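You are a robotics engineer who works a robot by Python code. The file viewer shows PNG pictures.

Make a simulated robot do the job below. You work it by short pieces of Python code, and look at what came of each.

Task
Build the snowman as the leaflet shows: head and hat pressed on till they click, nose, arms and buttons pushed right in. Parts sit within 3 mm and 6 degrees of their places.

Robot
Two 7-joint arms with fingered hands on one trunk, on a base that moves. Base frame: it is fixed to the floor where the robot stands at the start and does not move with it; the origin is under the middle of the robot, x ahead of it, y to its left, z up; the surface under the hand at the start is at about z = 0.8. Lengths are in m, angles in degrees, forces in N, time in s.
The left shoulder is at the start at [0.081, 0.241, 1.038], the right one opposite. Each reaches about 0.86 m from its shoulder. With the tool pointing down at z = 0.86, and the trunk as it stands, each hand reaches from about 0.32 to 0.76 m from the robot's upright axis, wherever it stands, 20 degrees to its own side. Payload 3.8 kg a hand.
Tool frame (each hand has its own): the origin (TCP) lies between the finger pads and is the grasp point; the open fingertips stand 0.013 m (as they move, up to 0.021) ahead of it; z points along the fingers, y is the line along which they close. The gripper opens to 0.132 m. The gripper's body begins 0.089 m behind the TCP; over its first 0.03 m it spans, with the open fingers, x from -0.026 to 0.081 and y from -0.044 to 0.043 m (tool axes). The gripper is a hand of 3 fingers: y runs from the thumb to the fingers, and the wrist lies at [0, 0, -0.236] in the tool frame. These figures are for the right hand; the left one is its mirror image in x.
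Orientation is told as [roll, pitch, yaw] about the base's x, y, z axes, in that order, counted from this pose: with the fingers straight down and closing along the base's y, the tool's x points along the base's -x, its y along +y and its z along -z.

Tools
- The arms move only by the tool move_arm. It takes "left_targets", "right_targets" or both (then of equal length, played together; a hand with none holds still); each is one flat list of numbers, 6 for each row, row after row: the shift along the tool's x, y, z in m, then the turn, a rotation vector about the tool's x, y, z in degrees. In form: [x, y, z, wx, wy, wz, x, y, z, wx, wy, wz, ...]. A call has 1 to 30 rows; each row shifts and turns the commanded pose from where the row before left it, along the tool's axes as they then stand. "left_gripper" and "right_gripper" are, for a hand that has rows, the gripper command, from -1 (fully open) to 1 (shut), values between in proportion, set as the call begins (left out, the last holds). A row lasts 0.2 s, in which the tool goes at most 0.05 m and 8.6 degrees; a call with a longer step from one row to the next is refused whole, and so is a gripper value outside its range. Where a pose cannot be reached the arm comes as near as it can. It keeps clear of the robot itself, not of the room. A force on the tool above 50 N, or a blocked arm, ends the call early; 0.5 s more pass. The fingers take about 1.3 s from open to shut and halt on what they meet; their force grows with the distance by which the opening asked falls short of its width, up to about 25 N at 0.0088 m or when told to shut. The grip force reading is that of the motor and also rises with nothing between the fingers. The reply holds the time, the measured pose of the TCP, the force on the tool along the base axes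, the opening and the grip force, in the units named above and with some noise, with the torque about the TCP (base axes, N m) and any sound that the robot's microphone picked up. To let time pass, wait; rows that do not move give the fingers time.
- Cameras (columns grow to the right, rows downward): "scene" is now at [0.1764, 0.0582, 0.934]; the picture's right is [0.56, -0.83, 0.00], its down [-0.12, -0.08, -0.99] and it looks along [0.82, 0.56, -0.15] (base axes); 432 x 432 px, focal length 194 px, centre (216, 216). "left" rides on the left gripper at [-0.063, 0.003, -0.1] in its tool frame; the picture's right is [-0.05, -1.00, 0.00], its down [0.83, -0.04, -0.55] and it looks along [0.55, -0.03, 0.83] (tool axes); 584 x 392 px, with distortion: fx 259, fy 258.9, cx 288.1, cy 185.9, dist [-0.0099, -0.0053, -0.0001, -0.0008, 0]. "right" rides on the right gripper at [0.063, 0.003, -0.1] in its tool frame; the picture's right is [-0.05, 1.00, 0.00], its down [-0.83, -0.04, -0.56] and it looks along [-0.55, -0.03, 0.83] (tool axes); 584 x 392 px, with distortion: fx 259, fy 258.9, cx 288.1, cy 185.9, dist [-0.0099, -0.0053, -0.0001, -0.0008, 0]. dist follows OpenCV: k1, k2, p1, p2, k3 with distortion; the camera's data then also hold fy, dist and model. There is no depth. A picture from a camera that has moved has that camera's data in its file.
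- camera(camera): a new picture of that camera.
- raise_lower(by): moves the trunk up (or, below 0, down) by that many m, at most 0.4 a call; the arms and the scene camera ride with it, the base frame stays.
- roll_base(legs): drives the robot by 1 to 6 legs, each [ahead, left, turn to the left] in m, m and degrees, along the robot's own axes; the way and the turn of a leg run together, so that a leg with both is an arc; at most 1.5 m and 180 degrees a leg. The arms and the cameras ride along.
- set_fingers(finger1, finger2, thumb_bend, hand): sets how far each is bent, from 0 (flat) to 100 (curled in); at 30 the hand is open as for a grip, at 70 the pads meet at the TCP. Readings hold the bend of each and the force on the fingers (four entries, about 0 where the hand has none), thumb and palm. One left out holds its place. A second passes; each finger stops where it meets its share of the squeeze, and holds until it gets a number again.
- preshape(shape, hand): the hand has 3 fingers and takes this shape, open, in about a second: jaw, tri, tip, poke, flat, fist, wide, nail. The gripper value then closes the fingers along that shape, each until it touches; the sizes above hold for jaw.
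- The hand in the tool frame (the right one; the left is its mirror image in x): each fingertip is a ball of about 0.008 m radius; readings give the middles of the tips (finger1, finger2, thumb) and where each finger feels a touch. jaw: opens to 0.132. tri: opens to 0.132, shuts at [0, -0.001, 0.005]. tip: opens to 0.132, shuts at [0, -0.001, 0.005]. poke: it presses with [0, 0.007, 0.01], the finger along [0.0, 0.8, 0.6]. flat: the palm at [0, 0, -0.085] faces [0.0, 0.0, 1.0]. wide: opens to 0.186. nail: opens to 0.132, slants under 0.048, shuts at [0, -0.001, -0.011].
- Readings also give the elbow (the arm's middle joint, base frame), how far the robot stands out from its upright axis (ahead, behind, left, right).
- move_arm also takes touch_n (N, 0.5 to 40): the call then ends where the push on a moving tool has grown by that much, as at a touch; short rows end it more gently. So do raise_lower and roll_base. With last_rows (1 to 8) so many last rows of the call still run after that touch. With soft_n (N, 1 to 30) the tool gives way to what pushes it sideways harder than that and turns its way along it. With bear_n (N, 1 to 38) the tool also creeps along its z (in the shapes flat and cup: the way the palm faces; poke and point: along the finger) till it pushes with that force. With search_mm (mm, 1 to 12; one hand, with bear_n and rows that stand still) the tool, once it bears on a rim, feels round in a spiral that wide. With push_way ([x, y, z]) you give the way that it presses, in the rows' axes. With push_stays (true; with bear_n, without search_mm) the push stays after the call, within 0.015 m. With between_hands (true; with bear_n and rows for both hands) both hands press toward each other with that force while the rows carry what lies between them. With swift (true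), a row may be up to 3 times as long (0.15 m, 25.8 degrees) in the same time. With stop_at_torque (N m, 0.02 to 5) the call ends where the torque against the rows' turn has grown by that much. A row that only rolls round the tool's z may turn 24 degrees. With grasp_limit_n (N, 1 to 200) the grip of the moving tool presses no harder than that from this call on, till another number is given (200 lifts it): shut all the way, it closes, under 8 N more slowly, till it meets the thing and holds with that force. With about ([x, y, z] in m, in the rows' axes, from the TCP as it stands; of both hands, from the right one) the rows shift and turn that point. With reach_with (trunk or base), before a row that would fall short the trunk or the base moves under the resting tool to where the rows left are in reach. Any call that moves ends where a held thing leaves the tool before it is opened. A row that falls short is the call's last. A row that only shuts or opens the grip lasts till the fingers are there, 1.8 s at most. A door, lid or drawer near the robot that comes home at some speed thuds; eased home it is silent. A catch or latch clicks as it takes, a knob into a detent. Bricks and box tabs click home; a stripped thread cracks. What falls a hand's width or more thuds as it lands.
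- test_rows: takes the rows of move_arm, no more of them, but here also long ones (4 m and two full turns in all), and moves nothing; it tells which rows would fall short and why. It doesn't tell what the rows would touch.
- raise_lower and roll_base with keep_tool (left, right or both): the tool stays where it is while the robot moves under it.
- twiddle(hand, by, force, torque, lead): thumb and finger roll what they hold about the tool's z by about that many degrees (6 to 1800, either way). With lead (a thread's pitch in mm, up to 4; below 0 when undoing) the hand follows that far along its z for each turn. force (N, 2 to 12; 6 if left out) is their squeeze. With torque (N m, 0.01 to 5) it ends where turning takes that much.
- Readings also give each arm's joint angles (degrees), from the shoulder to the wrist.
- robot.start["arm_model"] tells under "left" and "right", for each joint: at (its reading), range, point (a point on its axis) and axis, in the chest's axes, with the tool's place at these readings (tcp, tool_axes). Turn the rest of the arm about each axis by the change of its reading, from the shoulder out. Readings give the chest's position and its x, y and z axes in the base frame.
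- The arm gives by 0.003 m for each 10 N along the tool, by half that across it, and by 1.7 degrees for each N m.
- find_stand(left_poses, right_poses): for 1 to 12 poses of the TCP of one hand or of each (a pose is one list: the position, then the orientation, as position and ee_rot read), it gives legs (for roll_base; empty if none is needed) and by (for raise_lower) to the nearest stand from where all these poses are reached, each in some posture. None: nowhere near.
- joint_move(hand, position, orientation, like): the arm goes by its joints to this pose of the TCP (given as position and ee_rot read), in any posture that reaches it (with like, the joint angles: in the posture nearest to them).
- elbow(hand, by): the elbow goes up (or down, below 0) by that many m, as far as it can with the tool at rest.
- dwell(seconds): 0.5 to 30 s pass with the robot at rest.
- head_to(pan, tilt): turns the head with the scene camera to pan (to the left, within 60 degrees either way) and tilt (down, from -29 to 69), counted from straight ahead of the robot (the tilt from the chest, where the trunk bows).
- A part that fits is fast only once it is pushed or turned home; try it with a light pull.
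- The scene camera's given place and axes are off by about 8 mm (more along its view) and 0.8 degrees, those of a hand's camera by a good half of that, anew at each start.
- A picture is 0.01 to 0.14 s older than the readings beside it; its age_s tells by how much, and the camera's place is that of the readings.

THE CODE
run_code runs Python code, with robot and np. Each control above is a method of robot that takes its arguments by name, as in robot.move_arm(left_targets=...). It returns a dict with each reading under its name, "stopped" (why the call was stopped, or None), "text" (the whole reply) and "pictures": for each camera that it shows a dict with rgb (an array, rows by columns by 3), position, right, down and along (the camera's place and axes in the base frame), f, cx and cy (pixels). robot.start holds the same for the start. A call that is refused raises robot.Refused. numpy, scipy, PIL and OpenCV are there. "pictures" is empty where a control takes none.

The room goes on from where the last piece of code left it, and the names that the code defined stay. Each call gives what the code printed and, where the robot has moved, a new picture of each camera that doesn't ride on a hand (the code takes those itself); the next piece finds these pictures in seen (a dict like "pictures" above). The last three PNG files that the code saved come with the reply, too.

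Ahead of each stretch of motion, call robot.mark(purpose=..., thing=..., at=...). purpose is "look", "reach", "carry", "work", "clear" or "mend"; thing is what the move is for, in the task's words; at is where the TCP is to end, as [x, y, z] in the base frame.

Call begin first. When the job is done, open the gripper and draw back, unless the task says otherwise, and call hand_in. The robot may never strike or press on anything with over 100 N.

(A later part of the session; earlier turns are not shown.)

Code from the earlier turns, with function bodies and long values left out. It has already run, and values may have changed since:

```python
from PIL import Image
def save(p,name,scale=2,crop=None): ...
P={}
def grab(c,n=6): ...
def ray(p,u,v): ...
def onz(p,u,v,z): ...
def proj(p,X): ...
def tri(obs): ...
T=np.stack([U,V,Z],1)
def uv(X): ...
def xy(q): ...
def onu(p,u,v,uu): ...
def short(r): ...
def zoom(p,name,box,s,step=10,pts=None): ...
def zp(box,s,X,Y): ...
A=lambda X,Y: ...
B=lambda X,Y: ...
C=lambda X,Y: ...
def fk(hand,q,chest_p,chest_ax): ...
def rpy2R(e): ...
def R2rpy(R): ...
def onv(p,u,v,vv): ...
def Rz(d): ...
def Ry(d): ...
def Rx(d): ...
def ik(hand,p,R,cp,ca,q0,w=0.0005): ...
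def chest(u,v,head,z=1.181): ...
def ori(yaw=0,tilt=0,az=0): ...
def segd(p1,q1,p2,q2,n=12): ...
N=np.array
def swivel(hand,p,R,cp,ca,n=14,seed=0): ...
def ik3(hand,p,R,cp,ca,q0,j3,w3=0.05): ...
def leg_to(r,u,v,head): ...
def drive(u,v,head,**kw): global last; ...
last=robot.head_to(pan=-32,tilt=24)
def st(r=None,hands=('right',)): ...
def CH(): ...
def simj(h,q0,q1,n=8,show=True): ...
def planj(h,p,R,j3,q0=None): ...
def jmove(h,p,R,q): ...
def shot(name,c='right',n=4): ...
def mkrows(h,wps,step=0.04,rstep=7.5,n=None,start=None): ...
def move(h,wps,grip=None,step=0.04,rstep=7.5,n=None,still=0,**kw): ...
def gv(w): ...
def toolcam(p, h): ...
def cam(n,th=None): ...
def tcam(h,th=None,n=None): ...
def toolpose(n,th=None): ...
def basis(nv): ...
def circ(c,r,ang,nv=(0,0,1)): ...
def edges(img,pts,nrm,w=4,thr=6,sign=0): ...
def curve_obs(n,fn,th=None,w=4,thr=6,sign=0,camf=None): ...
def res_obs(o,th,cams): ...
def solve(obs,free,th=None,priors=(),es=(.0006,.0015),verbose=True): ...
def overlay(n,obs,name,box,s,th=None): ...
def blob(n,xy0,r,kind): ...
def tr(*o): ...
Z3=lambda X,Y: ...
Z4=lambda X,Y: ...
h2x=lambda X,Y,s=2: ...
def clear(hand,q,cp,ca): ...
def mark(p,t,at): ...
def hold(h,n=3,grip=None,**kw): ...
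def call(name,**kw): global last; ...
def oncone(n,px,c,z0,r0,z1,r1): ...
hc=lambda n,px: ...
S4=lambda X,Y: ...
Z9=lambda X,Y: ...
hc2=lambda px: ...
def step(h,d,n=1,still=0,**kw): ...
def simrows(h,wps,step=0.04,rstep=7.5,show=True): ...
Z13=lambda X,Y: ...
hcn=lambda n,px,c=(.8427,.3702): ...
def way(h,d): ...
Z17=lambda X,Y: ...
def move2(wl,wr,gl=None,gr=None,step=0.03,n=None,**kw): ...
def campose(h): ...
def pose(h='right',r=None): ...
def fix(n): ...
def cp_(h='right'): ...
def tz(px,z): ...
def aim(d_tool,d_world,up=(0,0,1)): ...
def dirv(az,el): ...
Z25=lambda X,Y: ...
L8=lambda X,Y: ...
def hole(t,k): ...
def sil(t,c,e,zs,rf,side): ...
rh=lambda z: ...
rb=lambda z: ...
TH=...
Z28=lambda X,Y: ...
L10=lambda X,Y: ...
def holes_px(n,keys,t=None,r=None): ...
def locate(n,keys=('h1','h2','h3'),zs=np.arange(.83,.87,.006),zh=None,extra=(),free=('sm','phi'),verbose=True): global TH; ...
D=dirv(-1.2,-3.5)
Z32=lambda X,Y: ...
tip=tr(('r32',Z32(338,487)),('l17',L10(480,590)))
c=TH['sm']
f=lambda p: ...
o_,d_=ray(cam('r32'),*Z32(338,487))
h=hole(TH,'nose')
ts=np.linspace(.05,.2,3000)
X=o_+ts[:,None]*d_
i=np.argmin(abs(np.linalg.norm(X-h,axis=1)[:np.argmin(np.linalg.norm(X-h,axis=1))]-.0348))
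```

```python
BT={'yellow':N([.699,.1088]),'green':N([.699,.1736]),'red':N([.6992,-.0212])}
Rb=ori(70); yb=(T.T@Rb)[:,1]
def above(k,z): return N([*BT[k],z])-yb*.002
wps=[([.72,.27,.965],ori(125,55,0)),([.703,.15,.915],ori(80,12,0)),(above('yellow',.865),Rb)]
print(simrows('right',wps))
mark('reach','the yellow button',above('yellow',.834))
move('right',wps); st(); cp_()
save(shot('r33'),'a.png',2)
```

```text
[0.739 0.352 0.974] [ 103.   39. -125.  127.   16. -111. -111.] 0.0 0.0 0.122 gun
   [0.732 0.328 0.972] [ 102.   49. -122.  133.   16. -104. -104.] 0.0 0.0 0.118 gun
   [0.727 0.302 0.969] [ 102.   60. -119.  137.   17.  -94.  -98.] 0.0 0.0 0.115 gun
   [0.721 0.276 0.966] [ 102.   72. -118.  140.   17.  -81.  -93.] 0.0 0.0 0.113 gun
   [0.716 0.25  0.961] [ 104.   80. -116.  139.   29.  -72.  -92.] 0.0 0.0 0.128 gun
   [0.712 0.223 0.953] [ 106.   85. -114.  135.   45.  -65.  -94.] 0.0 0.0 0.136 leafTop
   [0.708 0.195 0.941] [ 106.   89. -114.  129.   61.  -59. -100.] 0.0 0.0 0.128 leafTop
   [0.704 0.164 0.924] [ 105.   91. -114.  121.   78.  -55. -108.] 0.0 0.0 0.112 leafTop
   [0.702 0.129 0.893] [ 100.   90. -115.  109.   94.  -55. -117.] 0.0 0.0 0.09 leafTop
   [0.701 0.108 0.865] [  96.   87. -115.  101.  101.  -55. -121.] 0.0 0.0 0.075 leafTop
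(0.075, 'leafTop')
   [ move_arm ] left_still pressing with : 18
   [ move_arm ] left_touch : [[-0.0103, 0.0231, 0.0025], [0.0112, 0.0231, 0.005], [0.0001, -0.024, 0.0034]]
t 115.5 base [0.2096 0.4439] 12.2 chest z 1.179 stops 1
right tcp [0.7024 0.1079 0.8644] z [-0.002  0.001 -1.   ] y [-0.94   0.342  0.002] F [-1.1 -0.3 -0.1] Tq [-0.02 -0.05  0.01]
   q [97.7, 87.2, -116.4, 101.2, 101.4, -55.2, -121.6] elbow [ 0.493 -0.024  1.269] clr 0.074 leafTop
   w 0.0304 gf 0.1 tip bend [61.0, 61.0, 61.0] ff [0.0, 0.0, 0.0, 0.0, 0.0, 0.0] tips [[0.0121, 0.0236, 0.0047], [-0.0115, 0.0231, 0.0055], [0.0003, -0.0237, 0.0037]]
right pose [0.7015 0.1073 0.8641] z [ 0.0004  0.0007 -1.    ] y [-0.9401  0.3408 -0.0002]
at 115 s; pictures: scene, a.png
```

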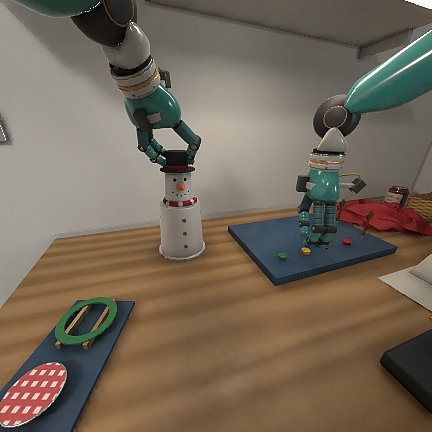

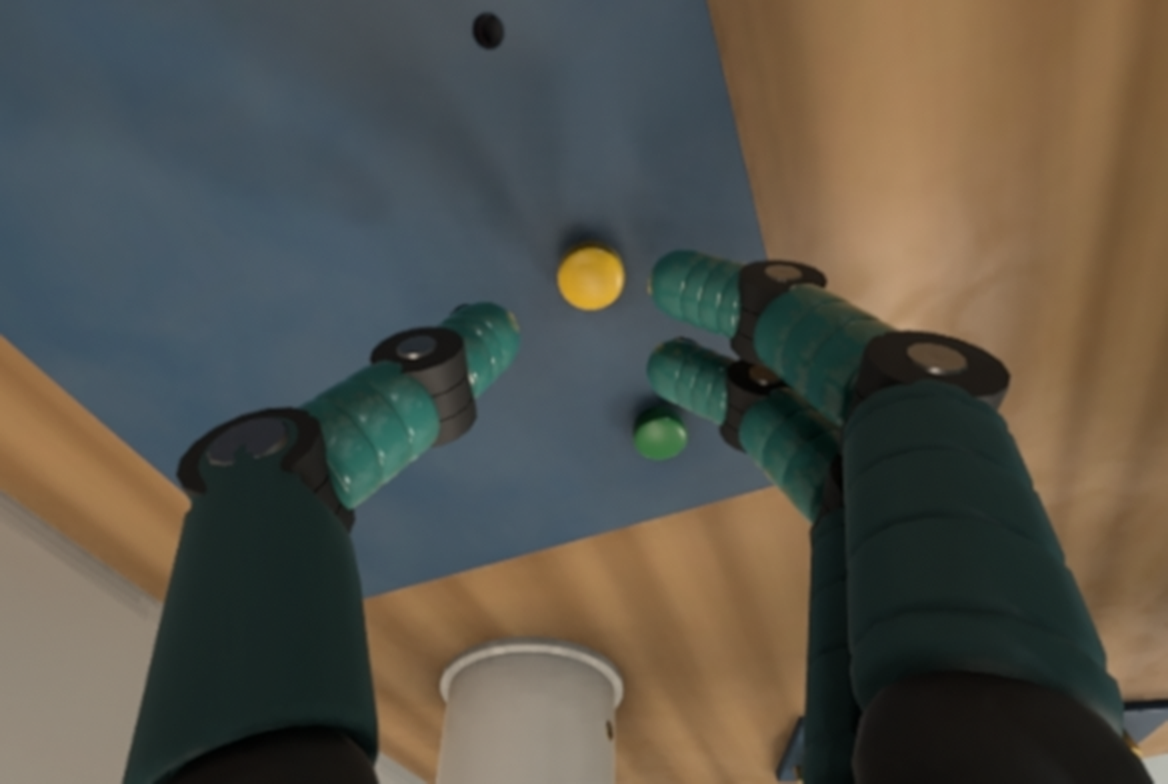

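```python
def see_button(n,k,w0=8):
    global TH
    TH['e_'+n]=np.zeros(6)
    for w in (w0,4,3):
        g=[curve_obs(n,lambda t,c,e:circ([*BT[k],.830],.0093,np.arange(0,360,12.)+e),w=w,thr=5)]
        TH=solve(g,['e_'+n],es=(.002,.0008),verbose=False)
    p,R=toolpose(n); print(n,'e',TH['e_'+n][:3],'tool',p,'button in tool',R.T@(N([*BT[k],.83])-p)); fix(n); return g
see_button('r33','yellow')
move('right',[(above('yellow',.8375),Rb)],step=0.009,grip=gv(.027)); st()
shot('r34'); g=see_button('r34','yellow'); overlay('r34',g,'a.png',(230,110,370,220),7)
```

```text
r33 e [0.0013 0.0019 0.0004] tool [0.7021 0.1089 0.8642] button in tool [0.0011 0.0029 0.0342]
   [ move_arm ] left_still pressing with : 18
   [ move_arm ] left_touch : [[-0.0098, 0.0238, 0.0033], [0.0111, 0.0236, 0.0049], [-0.0001, -0.0232, 0.003]]
t 116.7 base [0.2096 0.4439] 12.2 chest z 1.1807 stops 1
right tcp [0.7012 0.1076 0.8387] z [-0.002 -0.001 -1.   ] y [-0.94   0.342  0.002] F [ 0.5  0.2 -0.2] Tq [-0.04 -0.02  0.04]
   q [93.8, 84.2, -117.6, 99.2, 100.7, -51.1, -121.3] elbow [ 0.499 -0.017  1.26 ] clr 0.061 leafTop
   w 0.0276 gf 0.0 tip bend [62.0, 62.0, 61.0] ff [0.1, 0.1, 0.0, 0.1, 0.0, 0.1] tips [[0.0121, 0.0217, 0.0064], [-0.0126, 0.0225, 0.0055], [-0.0004, -0.0232, 0.0038]]
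r34 e [-0.0001  0.0006  0.0002] tool [0.6996 0.1066 0.8391] button in tool [-0.0018  0.0013  0.0091]
at 117 s; pictures: scene, a.png
```

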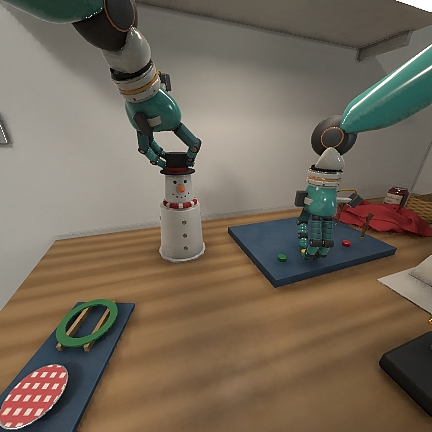

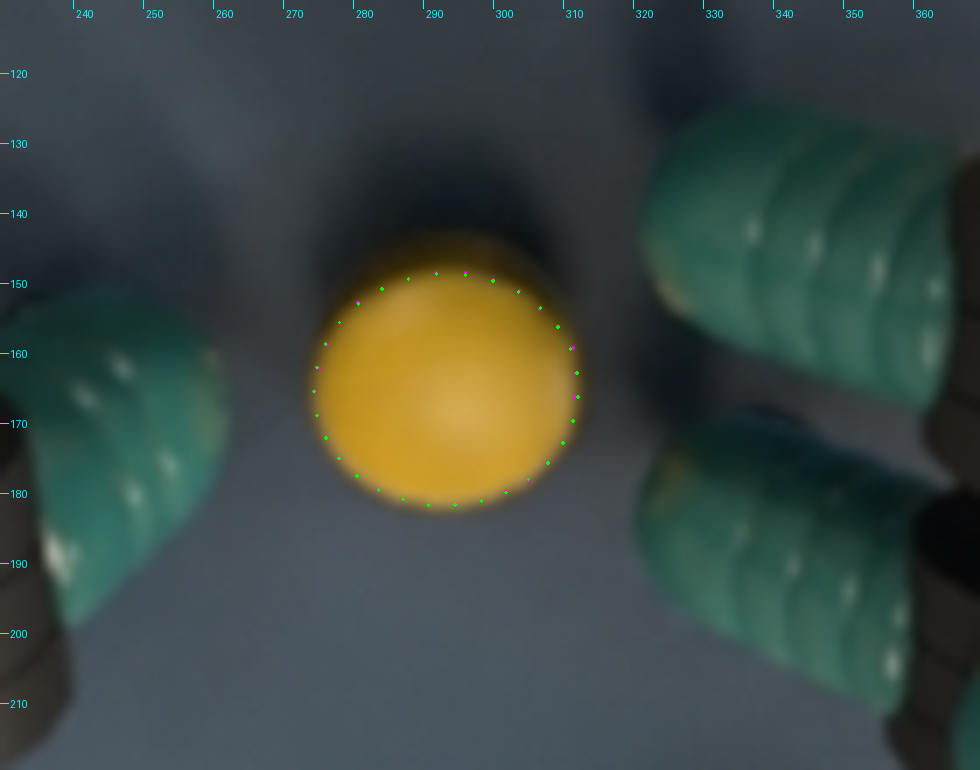

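```python
move('right',[(above('yellow',.8335),None)],step=0.003,touch_n=2.5); st()
shot('r35'); g=see_button('r35','yellow')
```

```text
STOPPED move_arm : stopped in row 2 (right hand): the force on the tool changed by as much as was asked; the commanded pose now lies on the row's line, as far along as the tool got
   [ move_arm ] left_still pressing with : 18
   [ move_arm ] left_touch : [[-0.0093, 0.0241, 0.0036], [0.0112, 0.0226, 0.0053], [0.0002, -0.0232, 0.0025]]
   [ move_arm ] right_touch : [[0.0105, 0.02, 0.0141], [-0.0124, 0.0211, 0.0149], None]
t 117.8 base [0.2096 0.4439] 12.2 chest z 1.1807 stops 1
right tcp [0.7002 0.1076 0.8337] z [-0.004 -0.    -1.   ] y [-0.94   0.34   0.003] F [-0.7 -0.3  1.8] Tq [-0.    0.04  0.02]
   q [93.2, 83.8, -117.4, 98.9, 100.7, -50.7, -121.4] elbow [ 0.505 -0.018  1.255] clr 0.06 leafTop
   w 0.0276 gf 0.1 tip bend [62.0, 62.0, 61.0] ff [0.8, 0.9, 0.0, 0.0, 0.0, 0.0] tips [[0.012, 0.0212, 0.0065], [-0.0126, 0.0225, 0.0055], [-0.0004, -0.0232, 0.0038]]
r35 e [0.0007 0.0002 0.0001] tool [0.6994 0.1066 0.8357] button in tool [-0.0019  0.0011  0.0057]
at 118 s; pictures: scene
```

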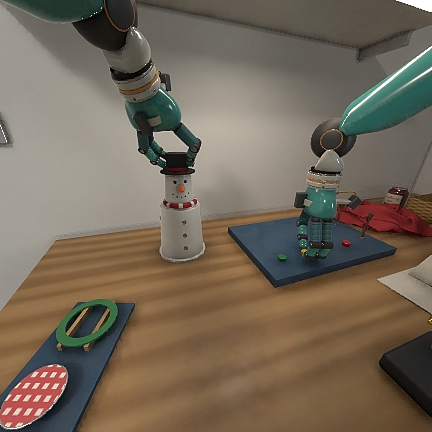

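```python
def tstep(h,d,n=1,still=0,**kw):
    R=T.T@pose(h)[1]; return step(h,R@N(d,float),n,still,**kw)
tstep('right',[-.002,-.0006,-.0017],still=1); st()
shot('r36'); g=see_button('r36','yellow')
```

```text
[ move_arm ] left_still pressing with : 18
   [ move_arm ] left_touch : [[-0.0101, 0.0227, 0.0026], [0.0111, 0.0233, 0.0047], [-0.0002, -0.0235, 0.0028]]
t 118.6 base [0.2096 0.4439] 12.2 chest z 1.1807 stops 1
right tcp [0.703  0.1094 0.8362] z [ 0.  0. -1.] y [-0.94   0.342  0.   ] F [-0.   0.7  0.6] Tq [ 0.04 -0.02  0.01]
   q [93.5, 83.7, -117.2, 98.9, 100.7, -51.1, -121.1] elbow [ 0.503 -0.017  1.255] clr 0.062 leafTop
   w 0.0275 gf 0.0 tip bend [62.0, 62.0, 61.0] ff [0.0, 0.0, 0.0, 0.0, 0.1, 0.1] tips [[0.012, 0.0212, 0.0065], [-0.0126, 0.0225, 0.0055], [-0.0004, -0.0232, 0.0038]]
r36 e [ 0.0011 -0.0012 -0.0004] tool [0.7016 0.1089 0.838 ] button in tool [0.0009 0.0024 0.008 ]
at 119 s; pictures: scene
```

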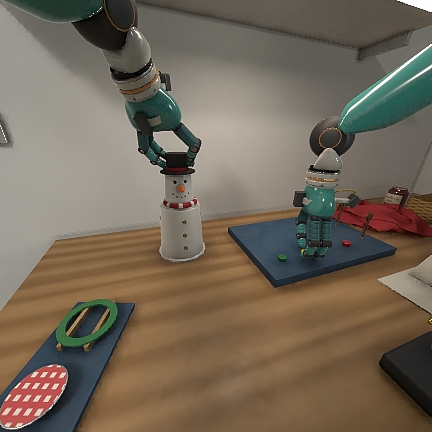

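```python
tstep('right',[.0003,0,.003],still=2,bear_n=2.5); st()
hold('right',1,grip=1,grasp_limit_n=10)
if last['right_grip_force']<7: hold('right',2,grip=1)
st(); zoom(shot('r37'),'a.png',(230,110,370,220),7)
```

```text
[ move_arm ] left_mean force : [2.0, -0.5, 18.04]
   [ move_arm ] left_still pressing with : 18
   [ move_arm ] left_touch : [[-0.0106, 0.0238, 0.003], [0.0104, 0.023, 0.0048], [0.0005, -0.0235, 0.0032]]
   [ move_arm ] right_mean force : [-0.61, -0.59, 4.5]
   [ move_arm ] right_touch : [[0.0102, 0.0201, 0.0157], [-0.0116, 0.0198, 0.0146], None]
t 119.7 base [0.2096 0.4439] 12.2 chest z 1.1807 stops 1
right tcp [0.7018 0.1088 0.8355] z [-0.003  0.001 -1.   ] y [-0.94   0.34   0.003] F [ 0.1 -0.9  3.7] Tq [0.03 0.06 0.04]
   q [93.0, 83.4, -117.0, 98.5, 100.8, -50.8, -121.4] elbow [ 0.504 -0.016  1.253] clr 0.061 leafTop
   w 0.0279 gf 0.0 tip bend [62.0, 62.0, 61.0] ff [1.0, 2.1, 0.0, 0.0, 0.0, 0.2] tips [[0.0127, 0.0209, 0.0047], [-0.0115, 0.0215, 0.005], [-0.0004, -0.0232, 0.0038]]
   [ move_arm ] left_mean force : [2.15, -0.95, 17.78]
   [ move_arm ] left_still pressing with : 18
   [ move_arm ] left_touch : [[-0.01, 0.0244, 0.0032], [0.0103, 0.0235, 0.006], [0.0008, -0.023, 0.0032]]
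   [ move_arm ] right_mean force : [-0.99, -0.23, 3.56]
   [ move_arm ] right_touch : [[0.0071, 0.0083, 0.0067], [-0.0069, 0.0072, 0.0063], [0.0008, -0.0123, 0.009]]
t 121.0 base [0.2096 0.4439] 12.2 chest z 1.1807 stops 1
right tcp [0.7022 0.1087 0.8355] z [-0.002  0.001 -1.   ] y [-0.94   0.34   0.002] F [0.6 1.1 3.1] Tq [-0.02 -0.04  0.  ]
   q [93.0, 83.5, -117.1, 98.6, 100.7, -50.7, -121.2] elbow [ 0.504 -0.016  1.253] clr 0.06 leafTop
   w 0.0104 gf 10.5 tip bend [68.0, 68.0, 66.0] ff [1.8, 1.7, 0.0, 0.0, 4.9, 0.1] tips [[0.0116, 0.0121, 0.0047], [-0.0123, 0.012, 0.0053], [0.0003, -0.0154, 0.0036]]
at 121 s; pictures: scene, a.png
```

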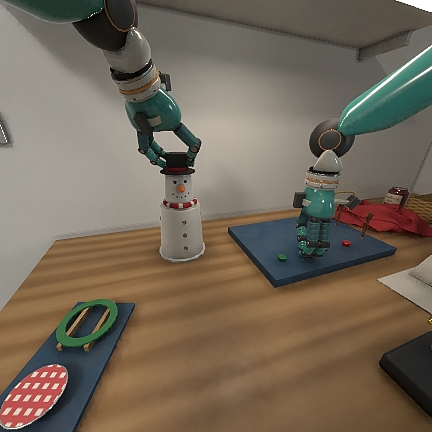

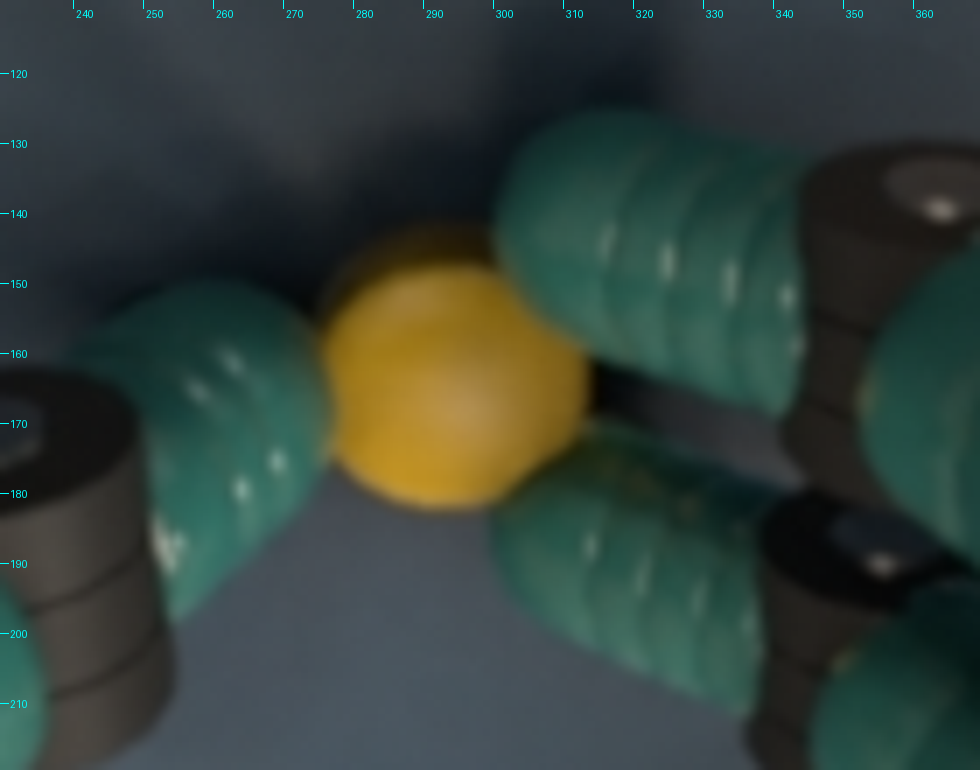

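```python
mark('carry','the yellow button',[.775,.37,.835])
hold('right',1,grip=1); print(last['right_finger forces'])
step('right',[0,0,.004],n=2); st()
step('right',[0,0,.024],n=4); st(); cp_()
zoom(shot('r38'),'a.png',(230,110,370,220),7); zoom(shot('l18','left'),'b.png',(494,130,584,210),10); zoom(shot('s17','scene'),'c.png',(280,205,350,275),10)
```

```text
[ move_arm ] left_mean force : [1.59, -0.86, 17.65]
   [ move_arm ] left_still pressing with : 18
   [ move_arm ] left_touch : [[-0.0107, 0.0231, 0.0031], [0.0109, 0.0237, 0.0054], [-0.0009, -0.0236, 0.0031]]
   [ move_arm ] right_mean force : [0.48, 0.42, 2.44]
   [ move_arm ] right_touch : [[0.0073, 0.008, 0.0074], [-0.0068, 0.0076, 0.0049], [0.0001, -0.0083, 0.0046]]
[4.8, 3.5, 0.0, 0.0, 8.9, 0.0]
   [ move_arm ] left_still pressing with : 18
   [ move_arm ] left_touch : [[-0.0103, 0.0228, 0.0029], [0.0108, 0.0233, 0.0054], [0.0002, -0.0236, 0.0026]]
   [ move_arm ] right_touch : [[0.0073, 0.0083, 0.0048], [-0.0067, 0.0071, 0.0051], [-0.0004, -0.007, 0.0034]]
t 122.1 base [0.2096 0.4439] 12.2 chest z 1.1807 stops 1
right tcp [0.7024 0.1085 0.8387] z [ 0.  0. -1.] y [-0.94   0.342  0.   ] F [-0.1 -0.2 -0.3] Tq [0.01 0.03 0.01]
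   q [93.4, 83.9, -116.9, 98.9, 100.6, -51.2, -121.1] elbow [ 0.502 -0.016  1.255] clr 0.062 leafTop
   w 0.01 gf 10.0 tip bend [68.0, 69.0, 67.0] ff [4.1, 3.8, 0.0, 0.0, 8.2, 0.0] tips [[0.0116, 0.0121, 0.0047], [-0.0123, 0.012, 0.0053], [-0.0001, -0.0142, 0.004]]
   [ move_arm ] left_still pressing with : 18
   [ move_arm ] left_touch : [[-0.0104, 0.0234, 0.0028], [0.0116, 0.0228, 0.0051], [-0.0005, -0.023, 0.0031]]
   [ move_arm ] right_touch : [[0.0074, 0.0083, 0.0048], [-0.0068, 0.0075, 0.0045], [0.0004, -0.0073, 0.004]]
t 123.2 base [0.2096 0.4439] 12.2 chest z 1.1807 stops 1
right tcp [0.7023 0.1087 0.8609] z [ 0.  0. -1.] y [-0.94   0.342  0.   ] F [0.9 0.5 0.4] Tq [ 0.02  0.01 -0.03]
   q [95.6, 86.2, -115.7, 100.5, 101.1, -54.6, -121.4] elbow [ 0.494 -0.023  1.266] clr 0.073 leafTop
   w 0.0099 gf 9.8 tip bend [68.0, 69.0, 67.0] ff [4.3, 3.9, 0.1, 0.0, 8.2, 0.1] tips [[0.0116, 0.0121, 0.0047], [-0.0123, 0.012, 0.0053], [-0.0001, -0.0142, 0.004]]
right pose [0.7009 0.1086 0.8615] z [-0.0003  0.0012 -1.    ] y [-0.9399  0.3414  0.0007]
at 123 s; pictures: scene, a.png, b.png, c.png
```

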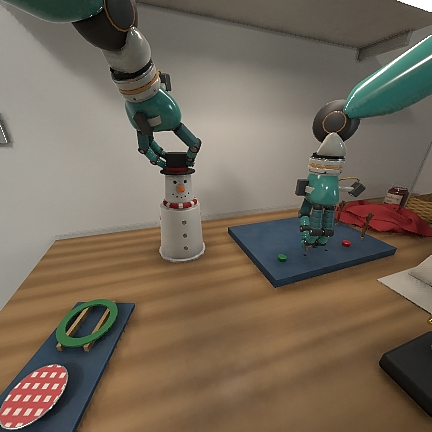

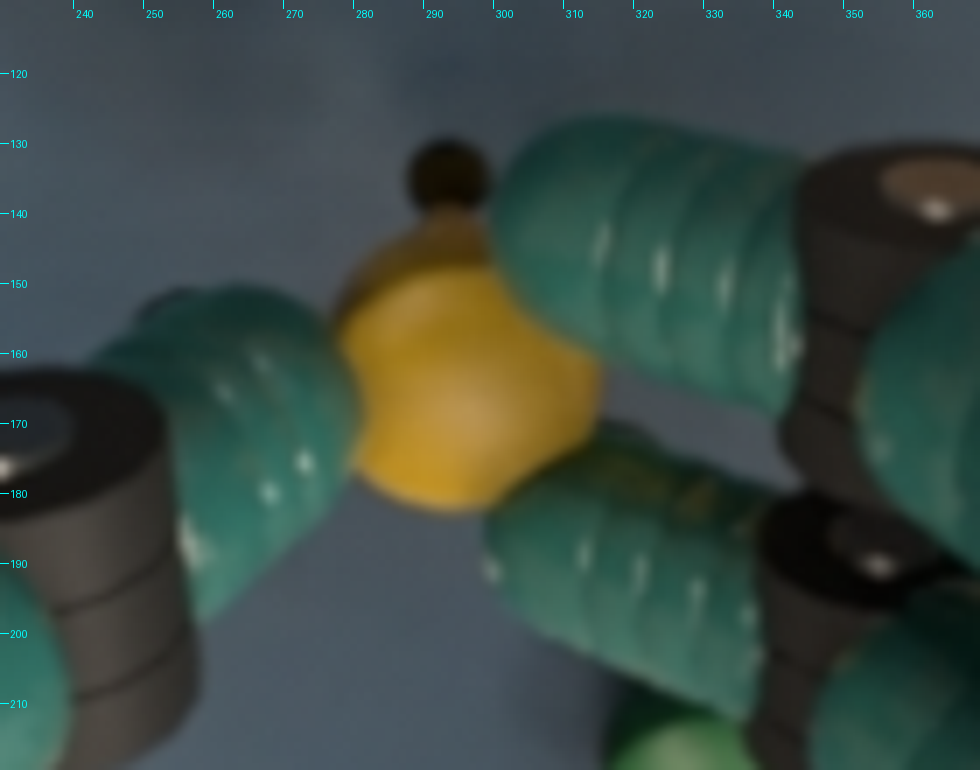

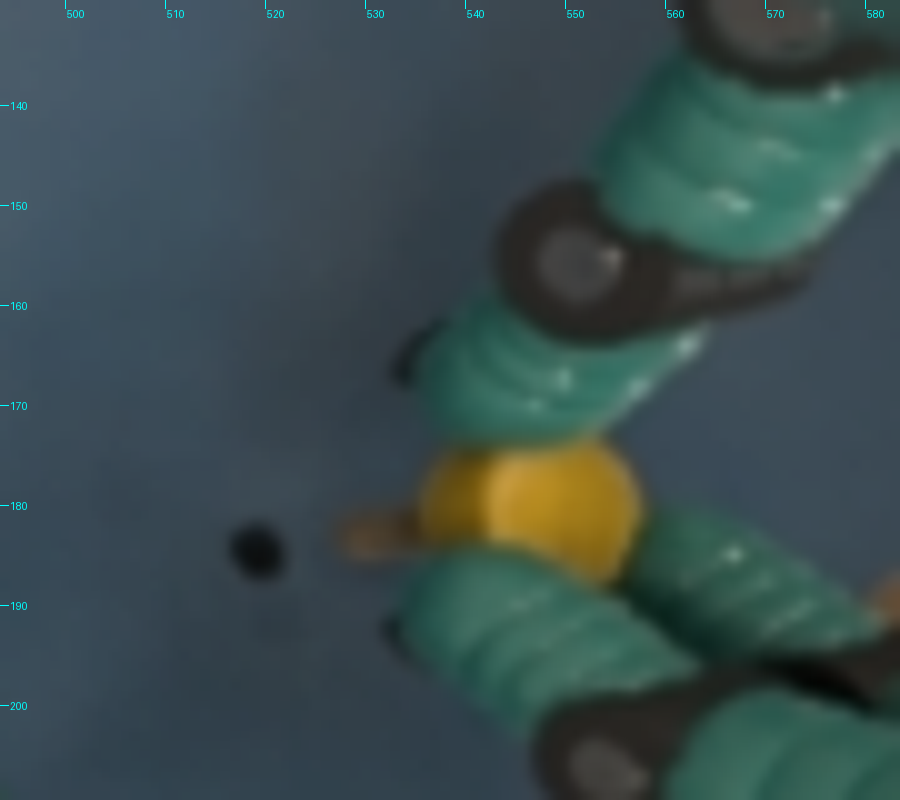

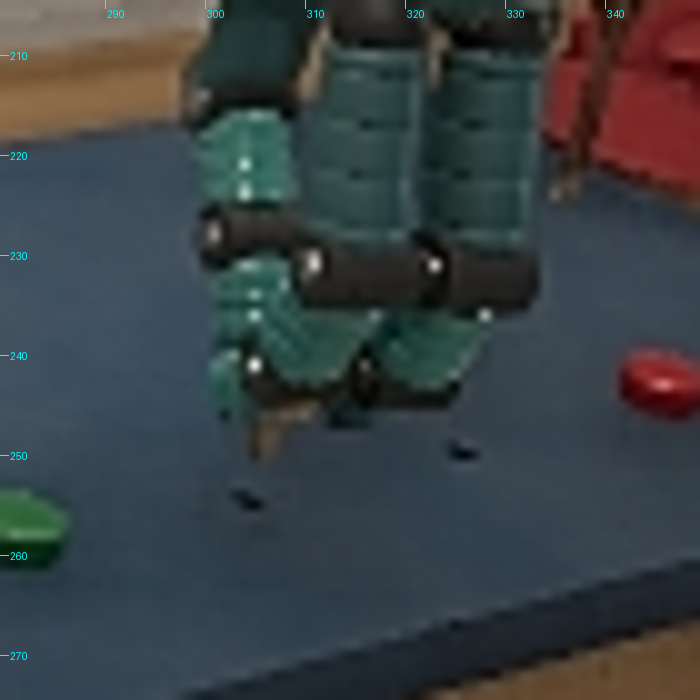

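```python
TH['e_s17']=np.zeros(6); TH['e_l18']=np.zeros(6)
p,R=pose(); p=uv(p); R=T.T@R
pts=[p+R@N([x,0,z]) for z in (-.089,-.119,-.149,-.18,-.236) for x in (-.04,-.028,0,.028)]
zoom(P['s17'],'a.png',(275,85,385,255),7,pts=proj(cam('s17'),N(pts)))
c=tcam('right')
TH['bt']=N([0,.002,.0045])
for it in range(3):
    g=[curve_obs('r38',lambda t,c,e:circ(t['bt'],.0093,np.r_[np.arange(-50,11,10.),np.arange(80,101,10.),np.arange(170,231,10.)]+e),w=3,thr=5,camf=lambda t:tcam('right',t))]
    TH=solve(g,['bt'],verbose=it==2,priors=[lambda t:(t['bt'][2]-.0045)/.001])
for z in (.026,.028,.03): print(z,onz(c,293.3,138.7,z))
X=tr(('l18',zp((494,130),10,345,538)),('s17',zp((280,205),10,260,458))); print(X,R.T@(X[0]-p))
```

```text
bt [0.0003 0.0025 0.005 ] +- [0.0004 0.0001 0.0007]
rms 0.3
0.026 [0.0052 0.0019 0.026 ]
0.028 [0.0044 0.0019 0.028 ]
0.03 [0.0035 0.0019 0.03  ]
(array([0.6992, 0.1086, 0.8307]), [0.0008, 0.0008]) [0.0006 0.0016 0.0309]
at 123 s; pictures: a.png
```

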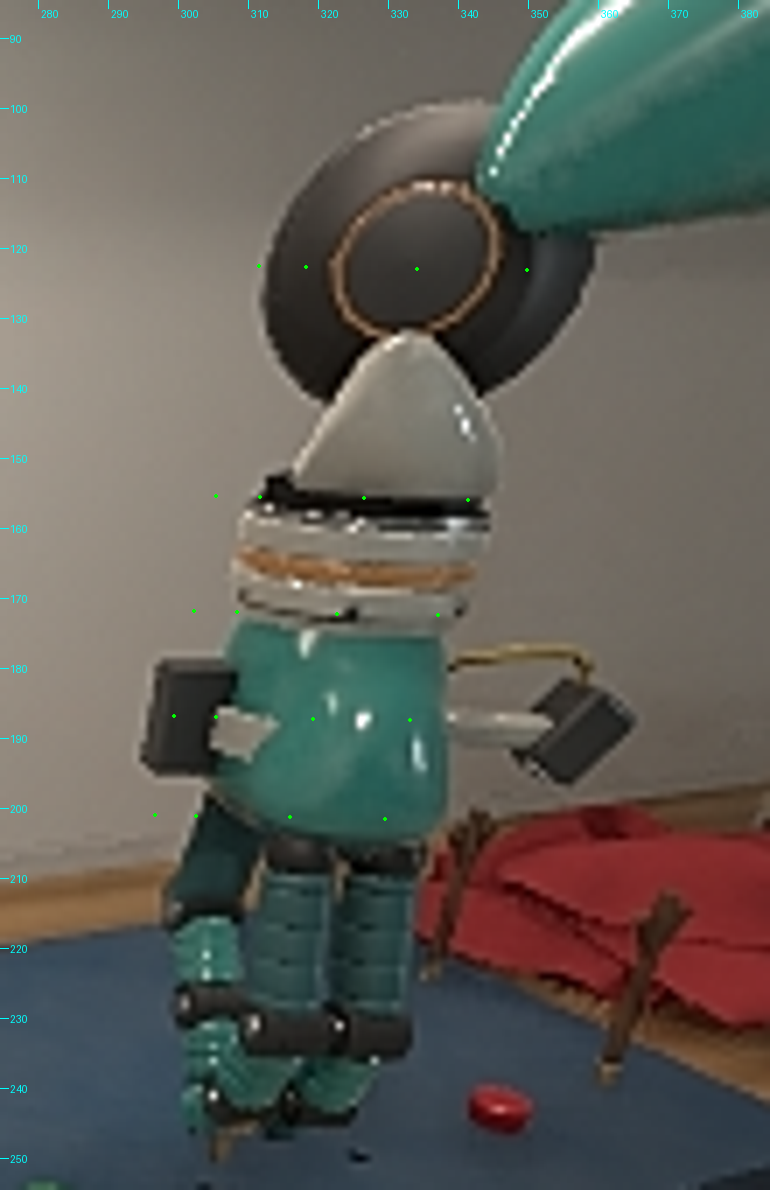

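```python
db=N([0.005,-.025,1]); pinb=N([.0005,.0018,.0312])
Db=dirv(-1.1,-3.6); RI=aim(db,dirv(-1.1,-6.8)); H=hole(TH,'h1'); pre=H-Db*.02-(T.T@RI)@pinb; print(H,pre,(T.T@RI)[:,2])
wps=[([.703,.16,.895],ori(80,12,0)),([.715,.27,.90],ori(125,52,0)),(pre+[0,0,.003],RI)]
w=simrows('right',wps); print(w)
rows=mkrows('right',wps); print(len(rows),robot.test_rows(right_targets=[float(x) for x in rows.ravel()])['text'])
```

```text
[0.7906 0.3692 0.8341] [0.7398 0.3728 0.8387] [ 0.9914 -0.044  -0.1233]
   [0.703 0.157 0.894] [ 101.   89. -114.  115.   84.  -52. -110.] 0.0 0.0 0.095 leafTop
   [0.705 0.19  0.897] [ 100.   86. -114.  124.   64.  -54.  -99.] 0.0 0.0 0.105 leafTop
   [0.708 0.217 0.899] [  98.   82. -114.  130.   46.  -60.  -91.] 0.0 0.0 0.11 leafTop
   [0.71  0.241 0.9  ] [  96.   77. -115.  134.   30.  -68.  -88.] 0.0 0.0 0.102 gun
   [0.714 0.265 0.9  ] [  93.   71. -117.  136.   15.  -75.  -88.] 0.0 0.0 0.077 gun
   [0.719 0.29  0.897] [  92.   61. -119.  133.   11.  -87.  -93.] 0.0 0.0 0.069 gun
   [0.724 0.314 0.887] [  91.   50. -122.  128.    9.  -97.  -99.] 0.0 0.0 0.068 gun
   [0.73  0.338 0.872] [  90.   39. -126.  120.    7. -104. -105.] 0.0 0.0 0.07 gun
   [0.736 0.361 0.852] [  88.   29. -131.  110.    6. -108. -112.] 0.0 0.0 0.051 table
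   [0.74  0.373 0.842] [  87.   25. -133.  105.    5. -109. -116.] 0.0 0.0 0.026 table
(0.026, 'table')
19 every row is in reach
right fingertips at the last pose, as now bent (base frame): [[0.537, 0.633, 0.853], [0.534, 0.633, 0.829], [0.525, 0.657, 0.841]]
at 123 s; pictures: scene
```

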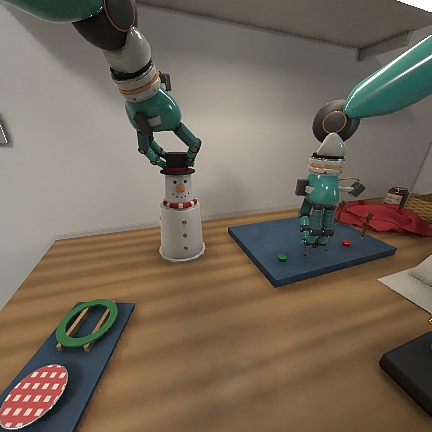

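```python
move('right',wps); st(); cp_()
save(shot('r39'),'a.png',2); zoom(shot('l19','left'),'b.png',(260,215,400,335),7)
```

```text
[ move_arm ] left_still pressing with : 18
   [ move_arm ] left_touch : [[-0.0105, 0.0236, 0.0025], [0.0108, 0.022, 0.0045], [-0.0002, -0.0228, 0.0029]]
   [ move_arm ] right_touch : [[0.0076, 0.0085, 0.0042], [-0.0058, 0.008, 0.0053], [0.0, -0.0057, 0.0036]]
t 127.4 base [0.2096 0.4439] 12.2 chest z 1.1806 stops 1
right tcp [0.7422 0.3734 0.8424] z [ 0.992 -0.049 -0.12 ] y [-0.048 -0.999  0.006] F [-0.5  0.3 -0.5] Tq [-0.01  0.   -0.03]
   q [87.9, 23.9, -134.9, 104.2, 7.1, -108.2, -114.2] elbow [0.6   0.261 1.128] clr 0.025 table
   w 0.0091 gf 9.9 tip bend [68.0, 69.0, 67.0] ff [6.1, 4.3, 0.0, 0.0, 7.5, 0.1] tips [[0.0116, 0.0121, 0.0047], [-0.0114, 0.0105, 0.0045], [0.0001, -0.0132, 0.0028]]
right pose [0.7416 0.3727 0.8422] z [ 0.9915 -0.0502 -0.1201] y [-0.0497 -0.9987  0.0075]
at 127 s; pictures: scene, a.png, b.png
```

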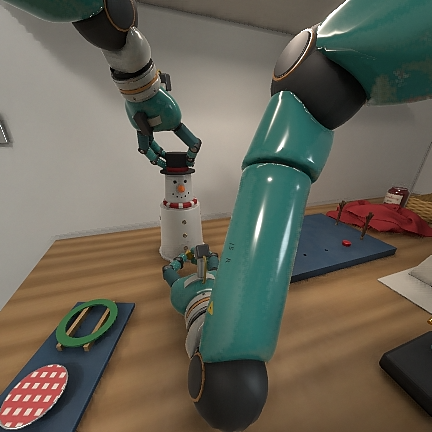

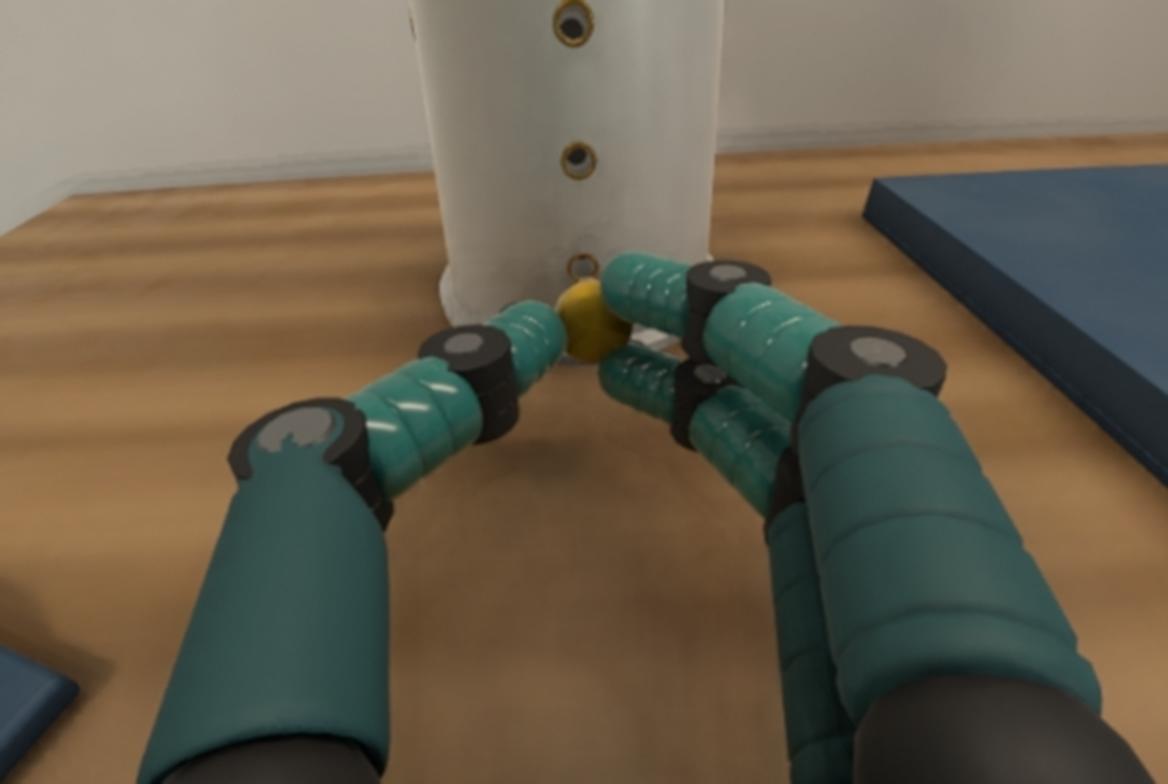

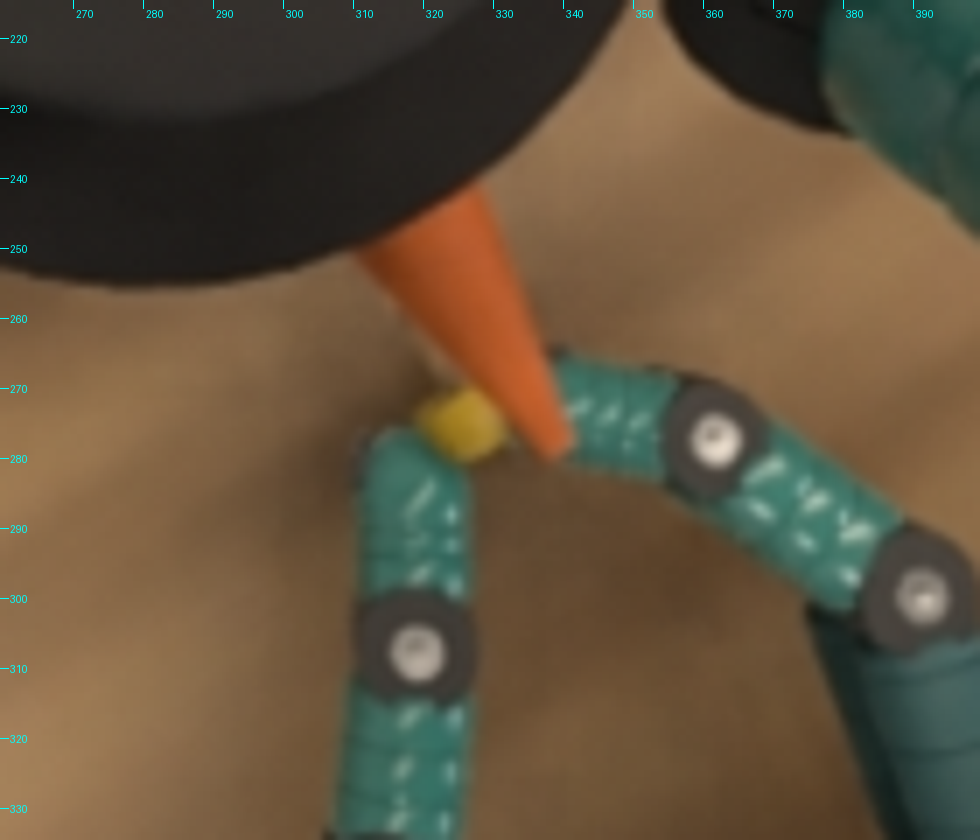

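```python
zoom(P['r39'],'a.png',(250,110,340,195),11); zoom(P['r38'],'b.png',(250,110,340,195),11)
def ringobs(n,k,w=3,rr=.0049,arc=None):
    arc=np.arange(0,360,20.) if arc is None else arc
    def fn(t,c,e):
        nv=N([np.cos(t['phi']),np.sin(t['phi']),.063]); return circ(hole(t,k),t['ring_r'],arc+e,nv)
    return curve_obs(n,fn,w=w,thr=4)
TH['ring_r']=.0049
o=locate('r39',keys=('h2','h3'),zs=np.arange(.85,.89,.005)); 
for it in range(2):
    g=[ringobs('r39',k) for k in ('h1','h2','h3')]+o[2:]
    TH=solve(g,['sm','phi','ring_r'],priors=[lambda t:t['sm'][2]/.0015],verbose=it==1)
overlay('r39',g,'c.png',(190,0,380,160),5); print(hole(TH,'h1'),toolpose('r39')[0])
```

```text
sm [ 0.8453  0.3675 -0.0001] +- [0.0005 0.0001 0.0002]
phi 3.1132 +- [0.0046]
rms 0.98
sm [ 0.844   0.3677 -0.0006] +- [0.0004 0.0001 0.0001]
phi 3.1169 +- [0.0032]
ring_r 0.0049 +- [0.0001]
rms 0.88
[0.7923 0.369  0.8337] [0.7411 0.3722 0.842 ]
at 127 s; pictures: a.png, b.png, c.png
```

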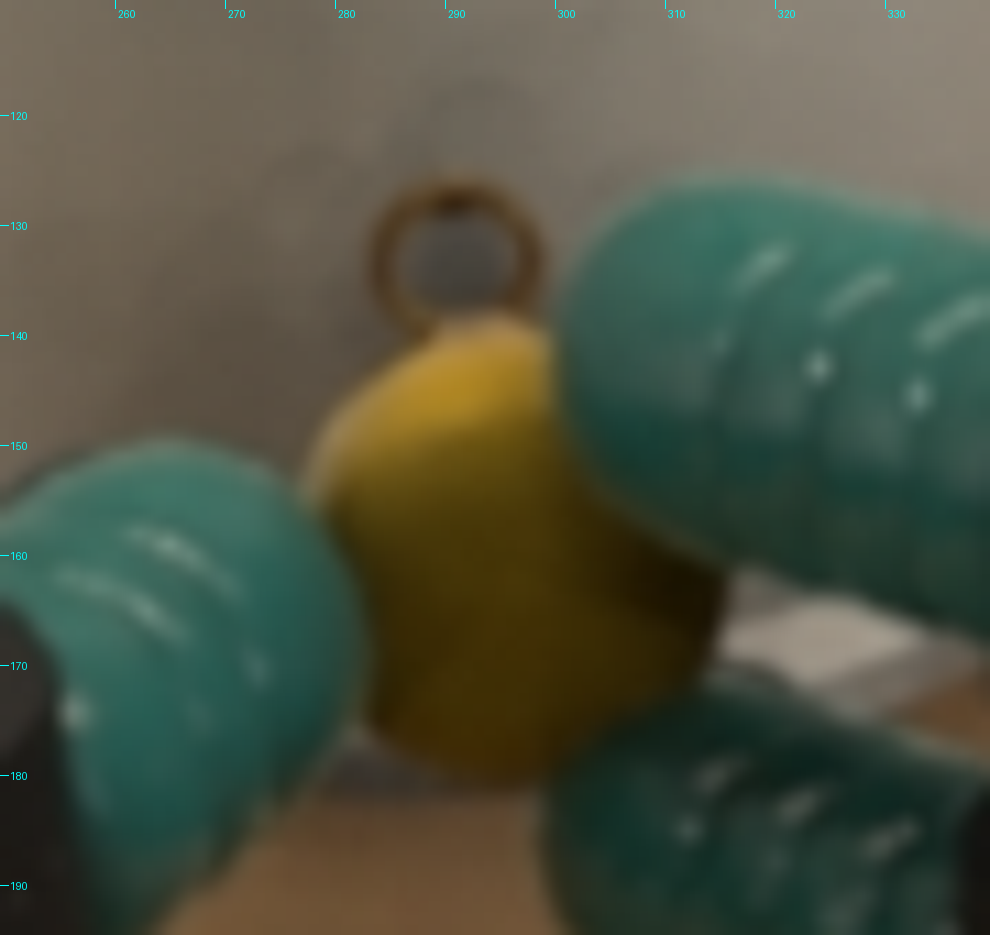

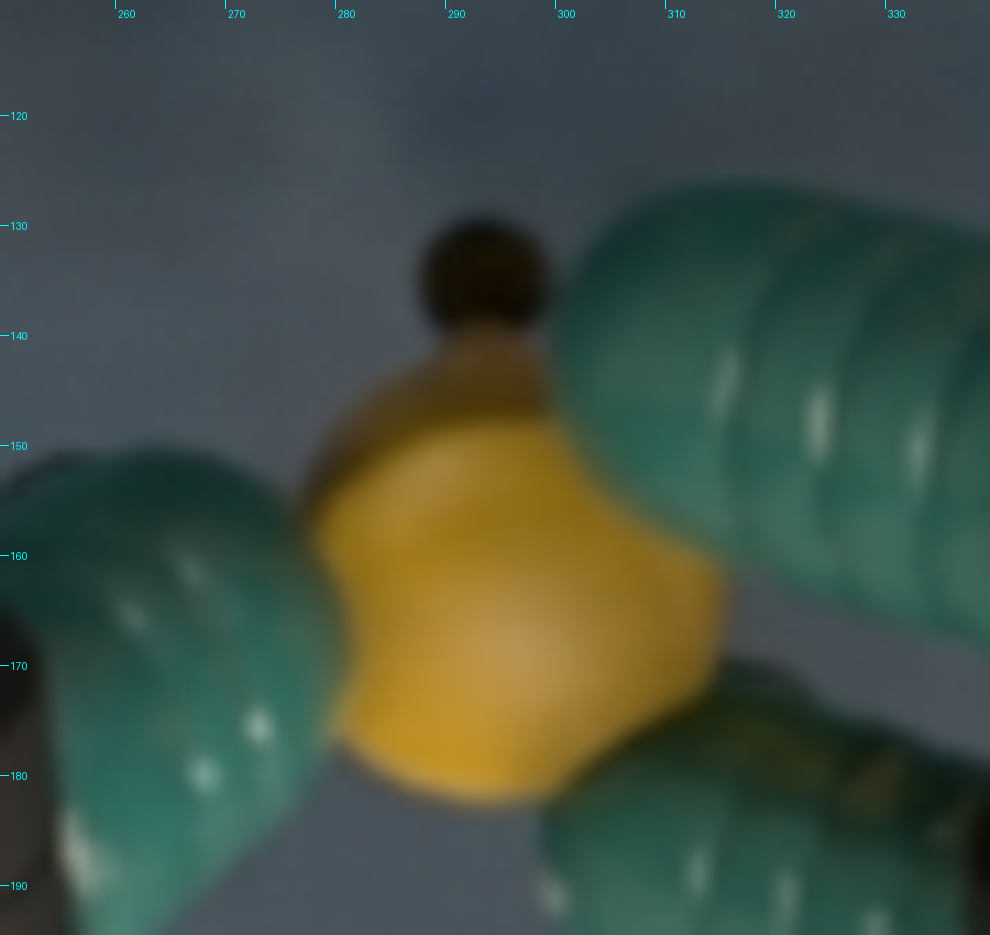

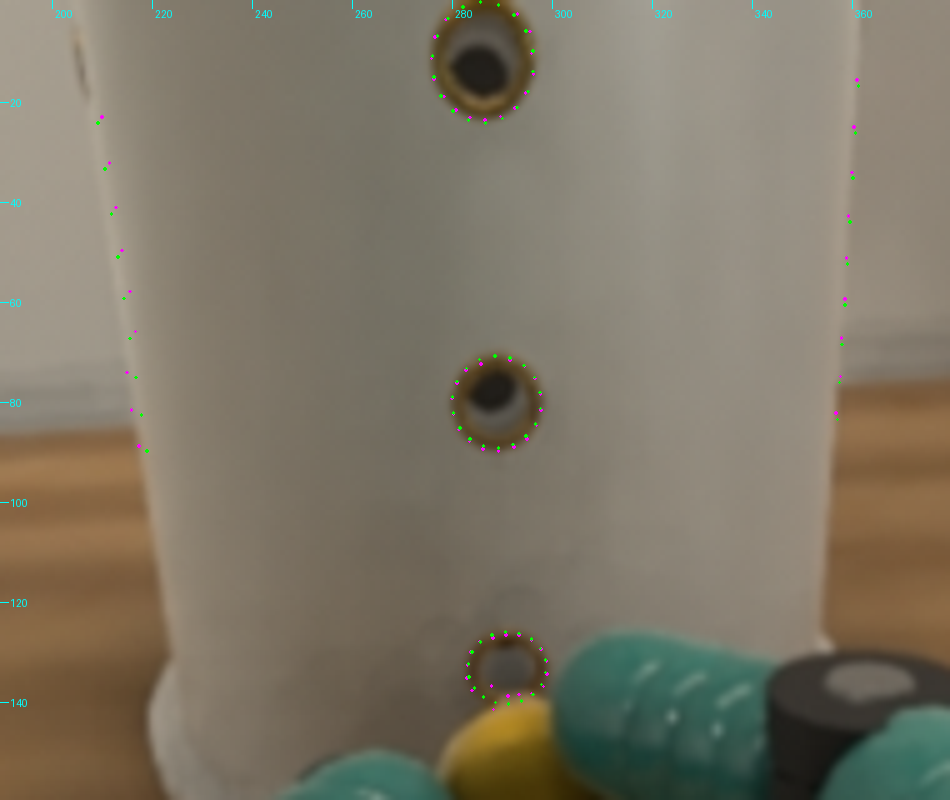

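```python
im=Image.new('RGB',(1500,560))
for i,(n,b) in enumerate([('r39',(272,0,300,28)),('r39',(275,66,303,94)),('r25',(273,115,299,143))]):
    zoom(P[n],'t.png',b,18,step=5); im.paste(Image.open('t.png'),(i*505,0))
im.save('a.png')
c=cam('r39')
TH['hb3']=N([.016,-.05,0.]); TH['hb_r']=.003
def bot(t,k):
    L,b,a=t['hb3']; d=N([np.cos(t['phi']+np.pi+a)*np.cos(b),np.sin(t['phi']+np.pi+a)*np.cos(b),np.sin(b)]); return hole(t,k)+L*d,d
print(proj(c,hole(TH,'h3')),proj(c,hole(TH,'h2')),c['position'])
for L,b in [(.016,-3.6),(.016,-10),(.016,-13),(.02,-10)]:
    TH['hb3']=N([L,np.radians(b),0]); print(L,b,proj(c,bot(TH,'h3')[0]),proj(c,bot(TH,'h2')[0]))
```

```text
[[286.115   12.2719]] [[288.8361  80.0831]] [0.6464 0.3757 0.9144]
0.016 -3.6 [[285.4311  10.5514]] [[288.0104  72.9789]]
0.016 -10 [[285.5983  14.4991]] [[288.1414  76.1064]]
0.016 -13 [[285.6781  16.327 ]] [[288.2051  77.5778]]
0.02 -10 [[285.4848  14.9887]] [[287.9863  75.2189]]
at 127 s; pictures: t.png, a.png
```

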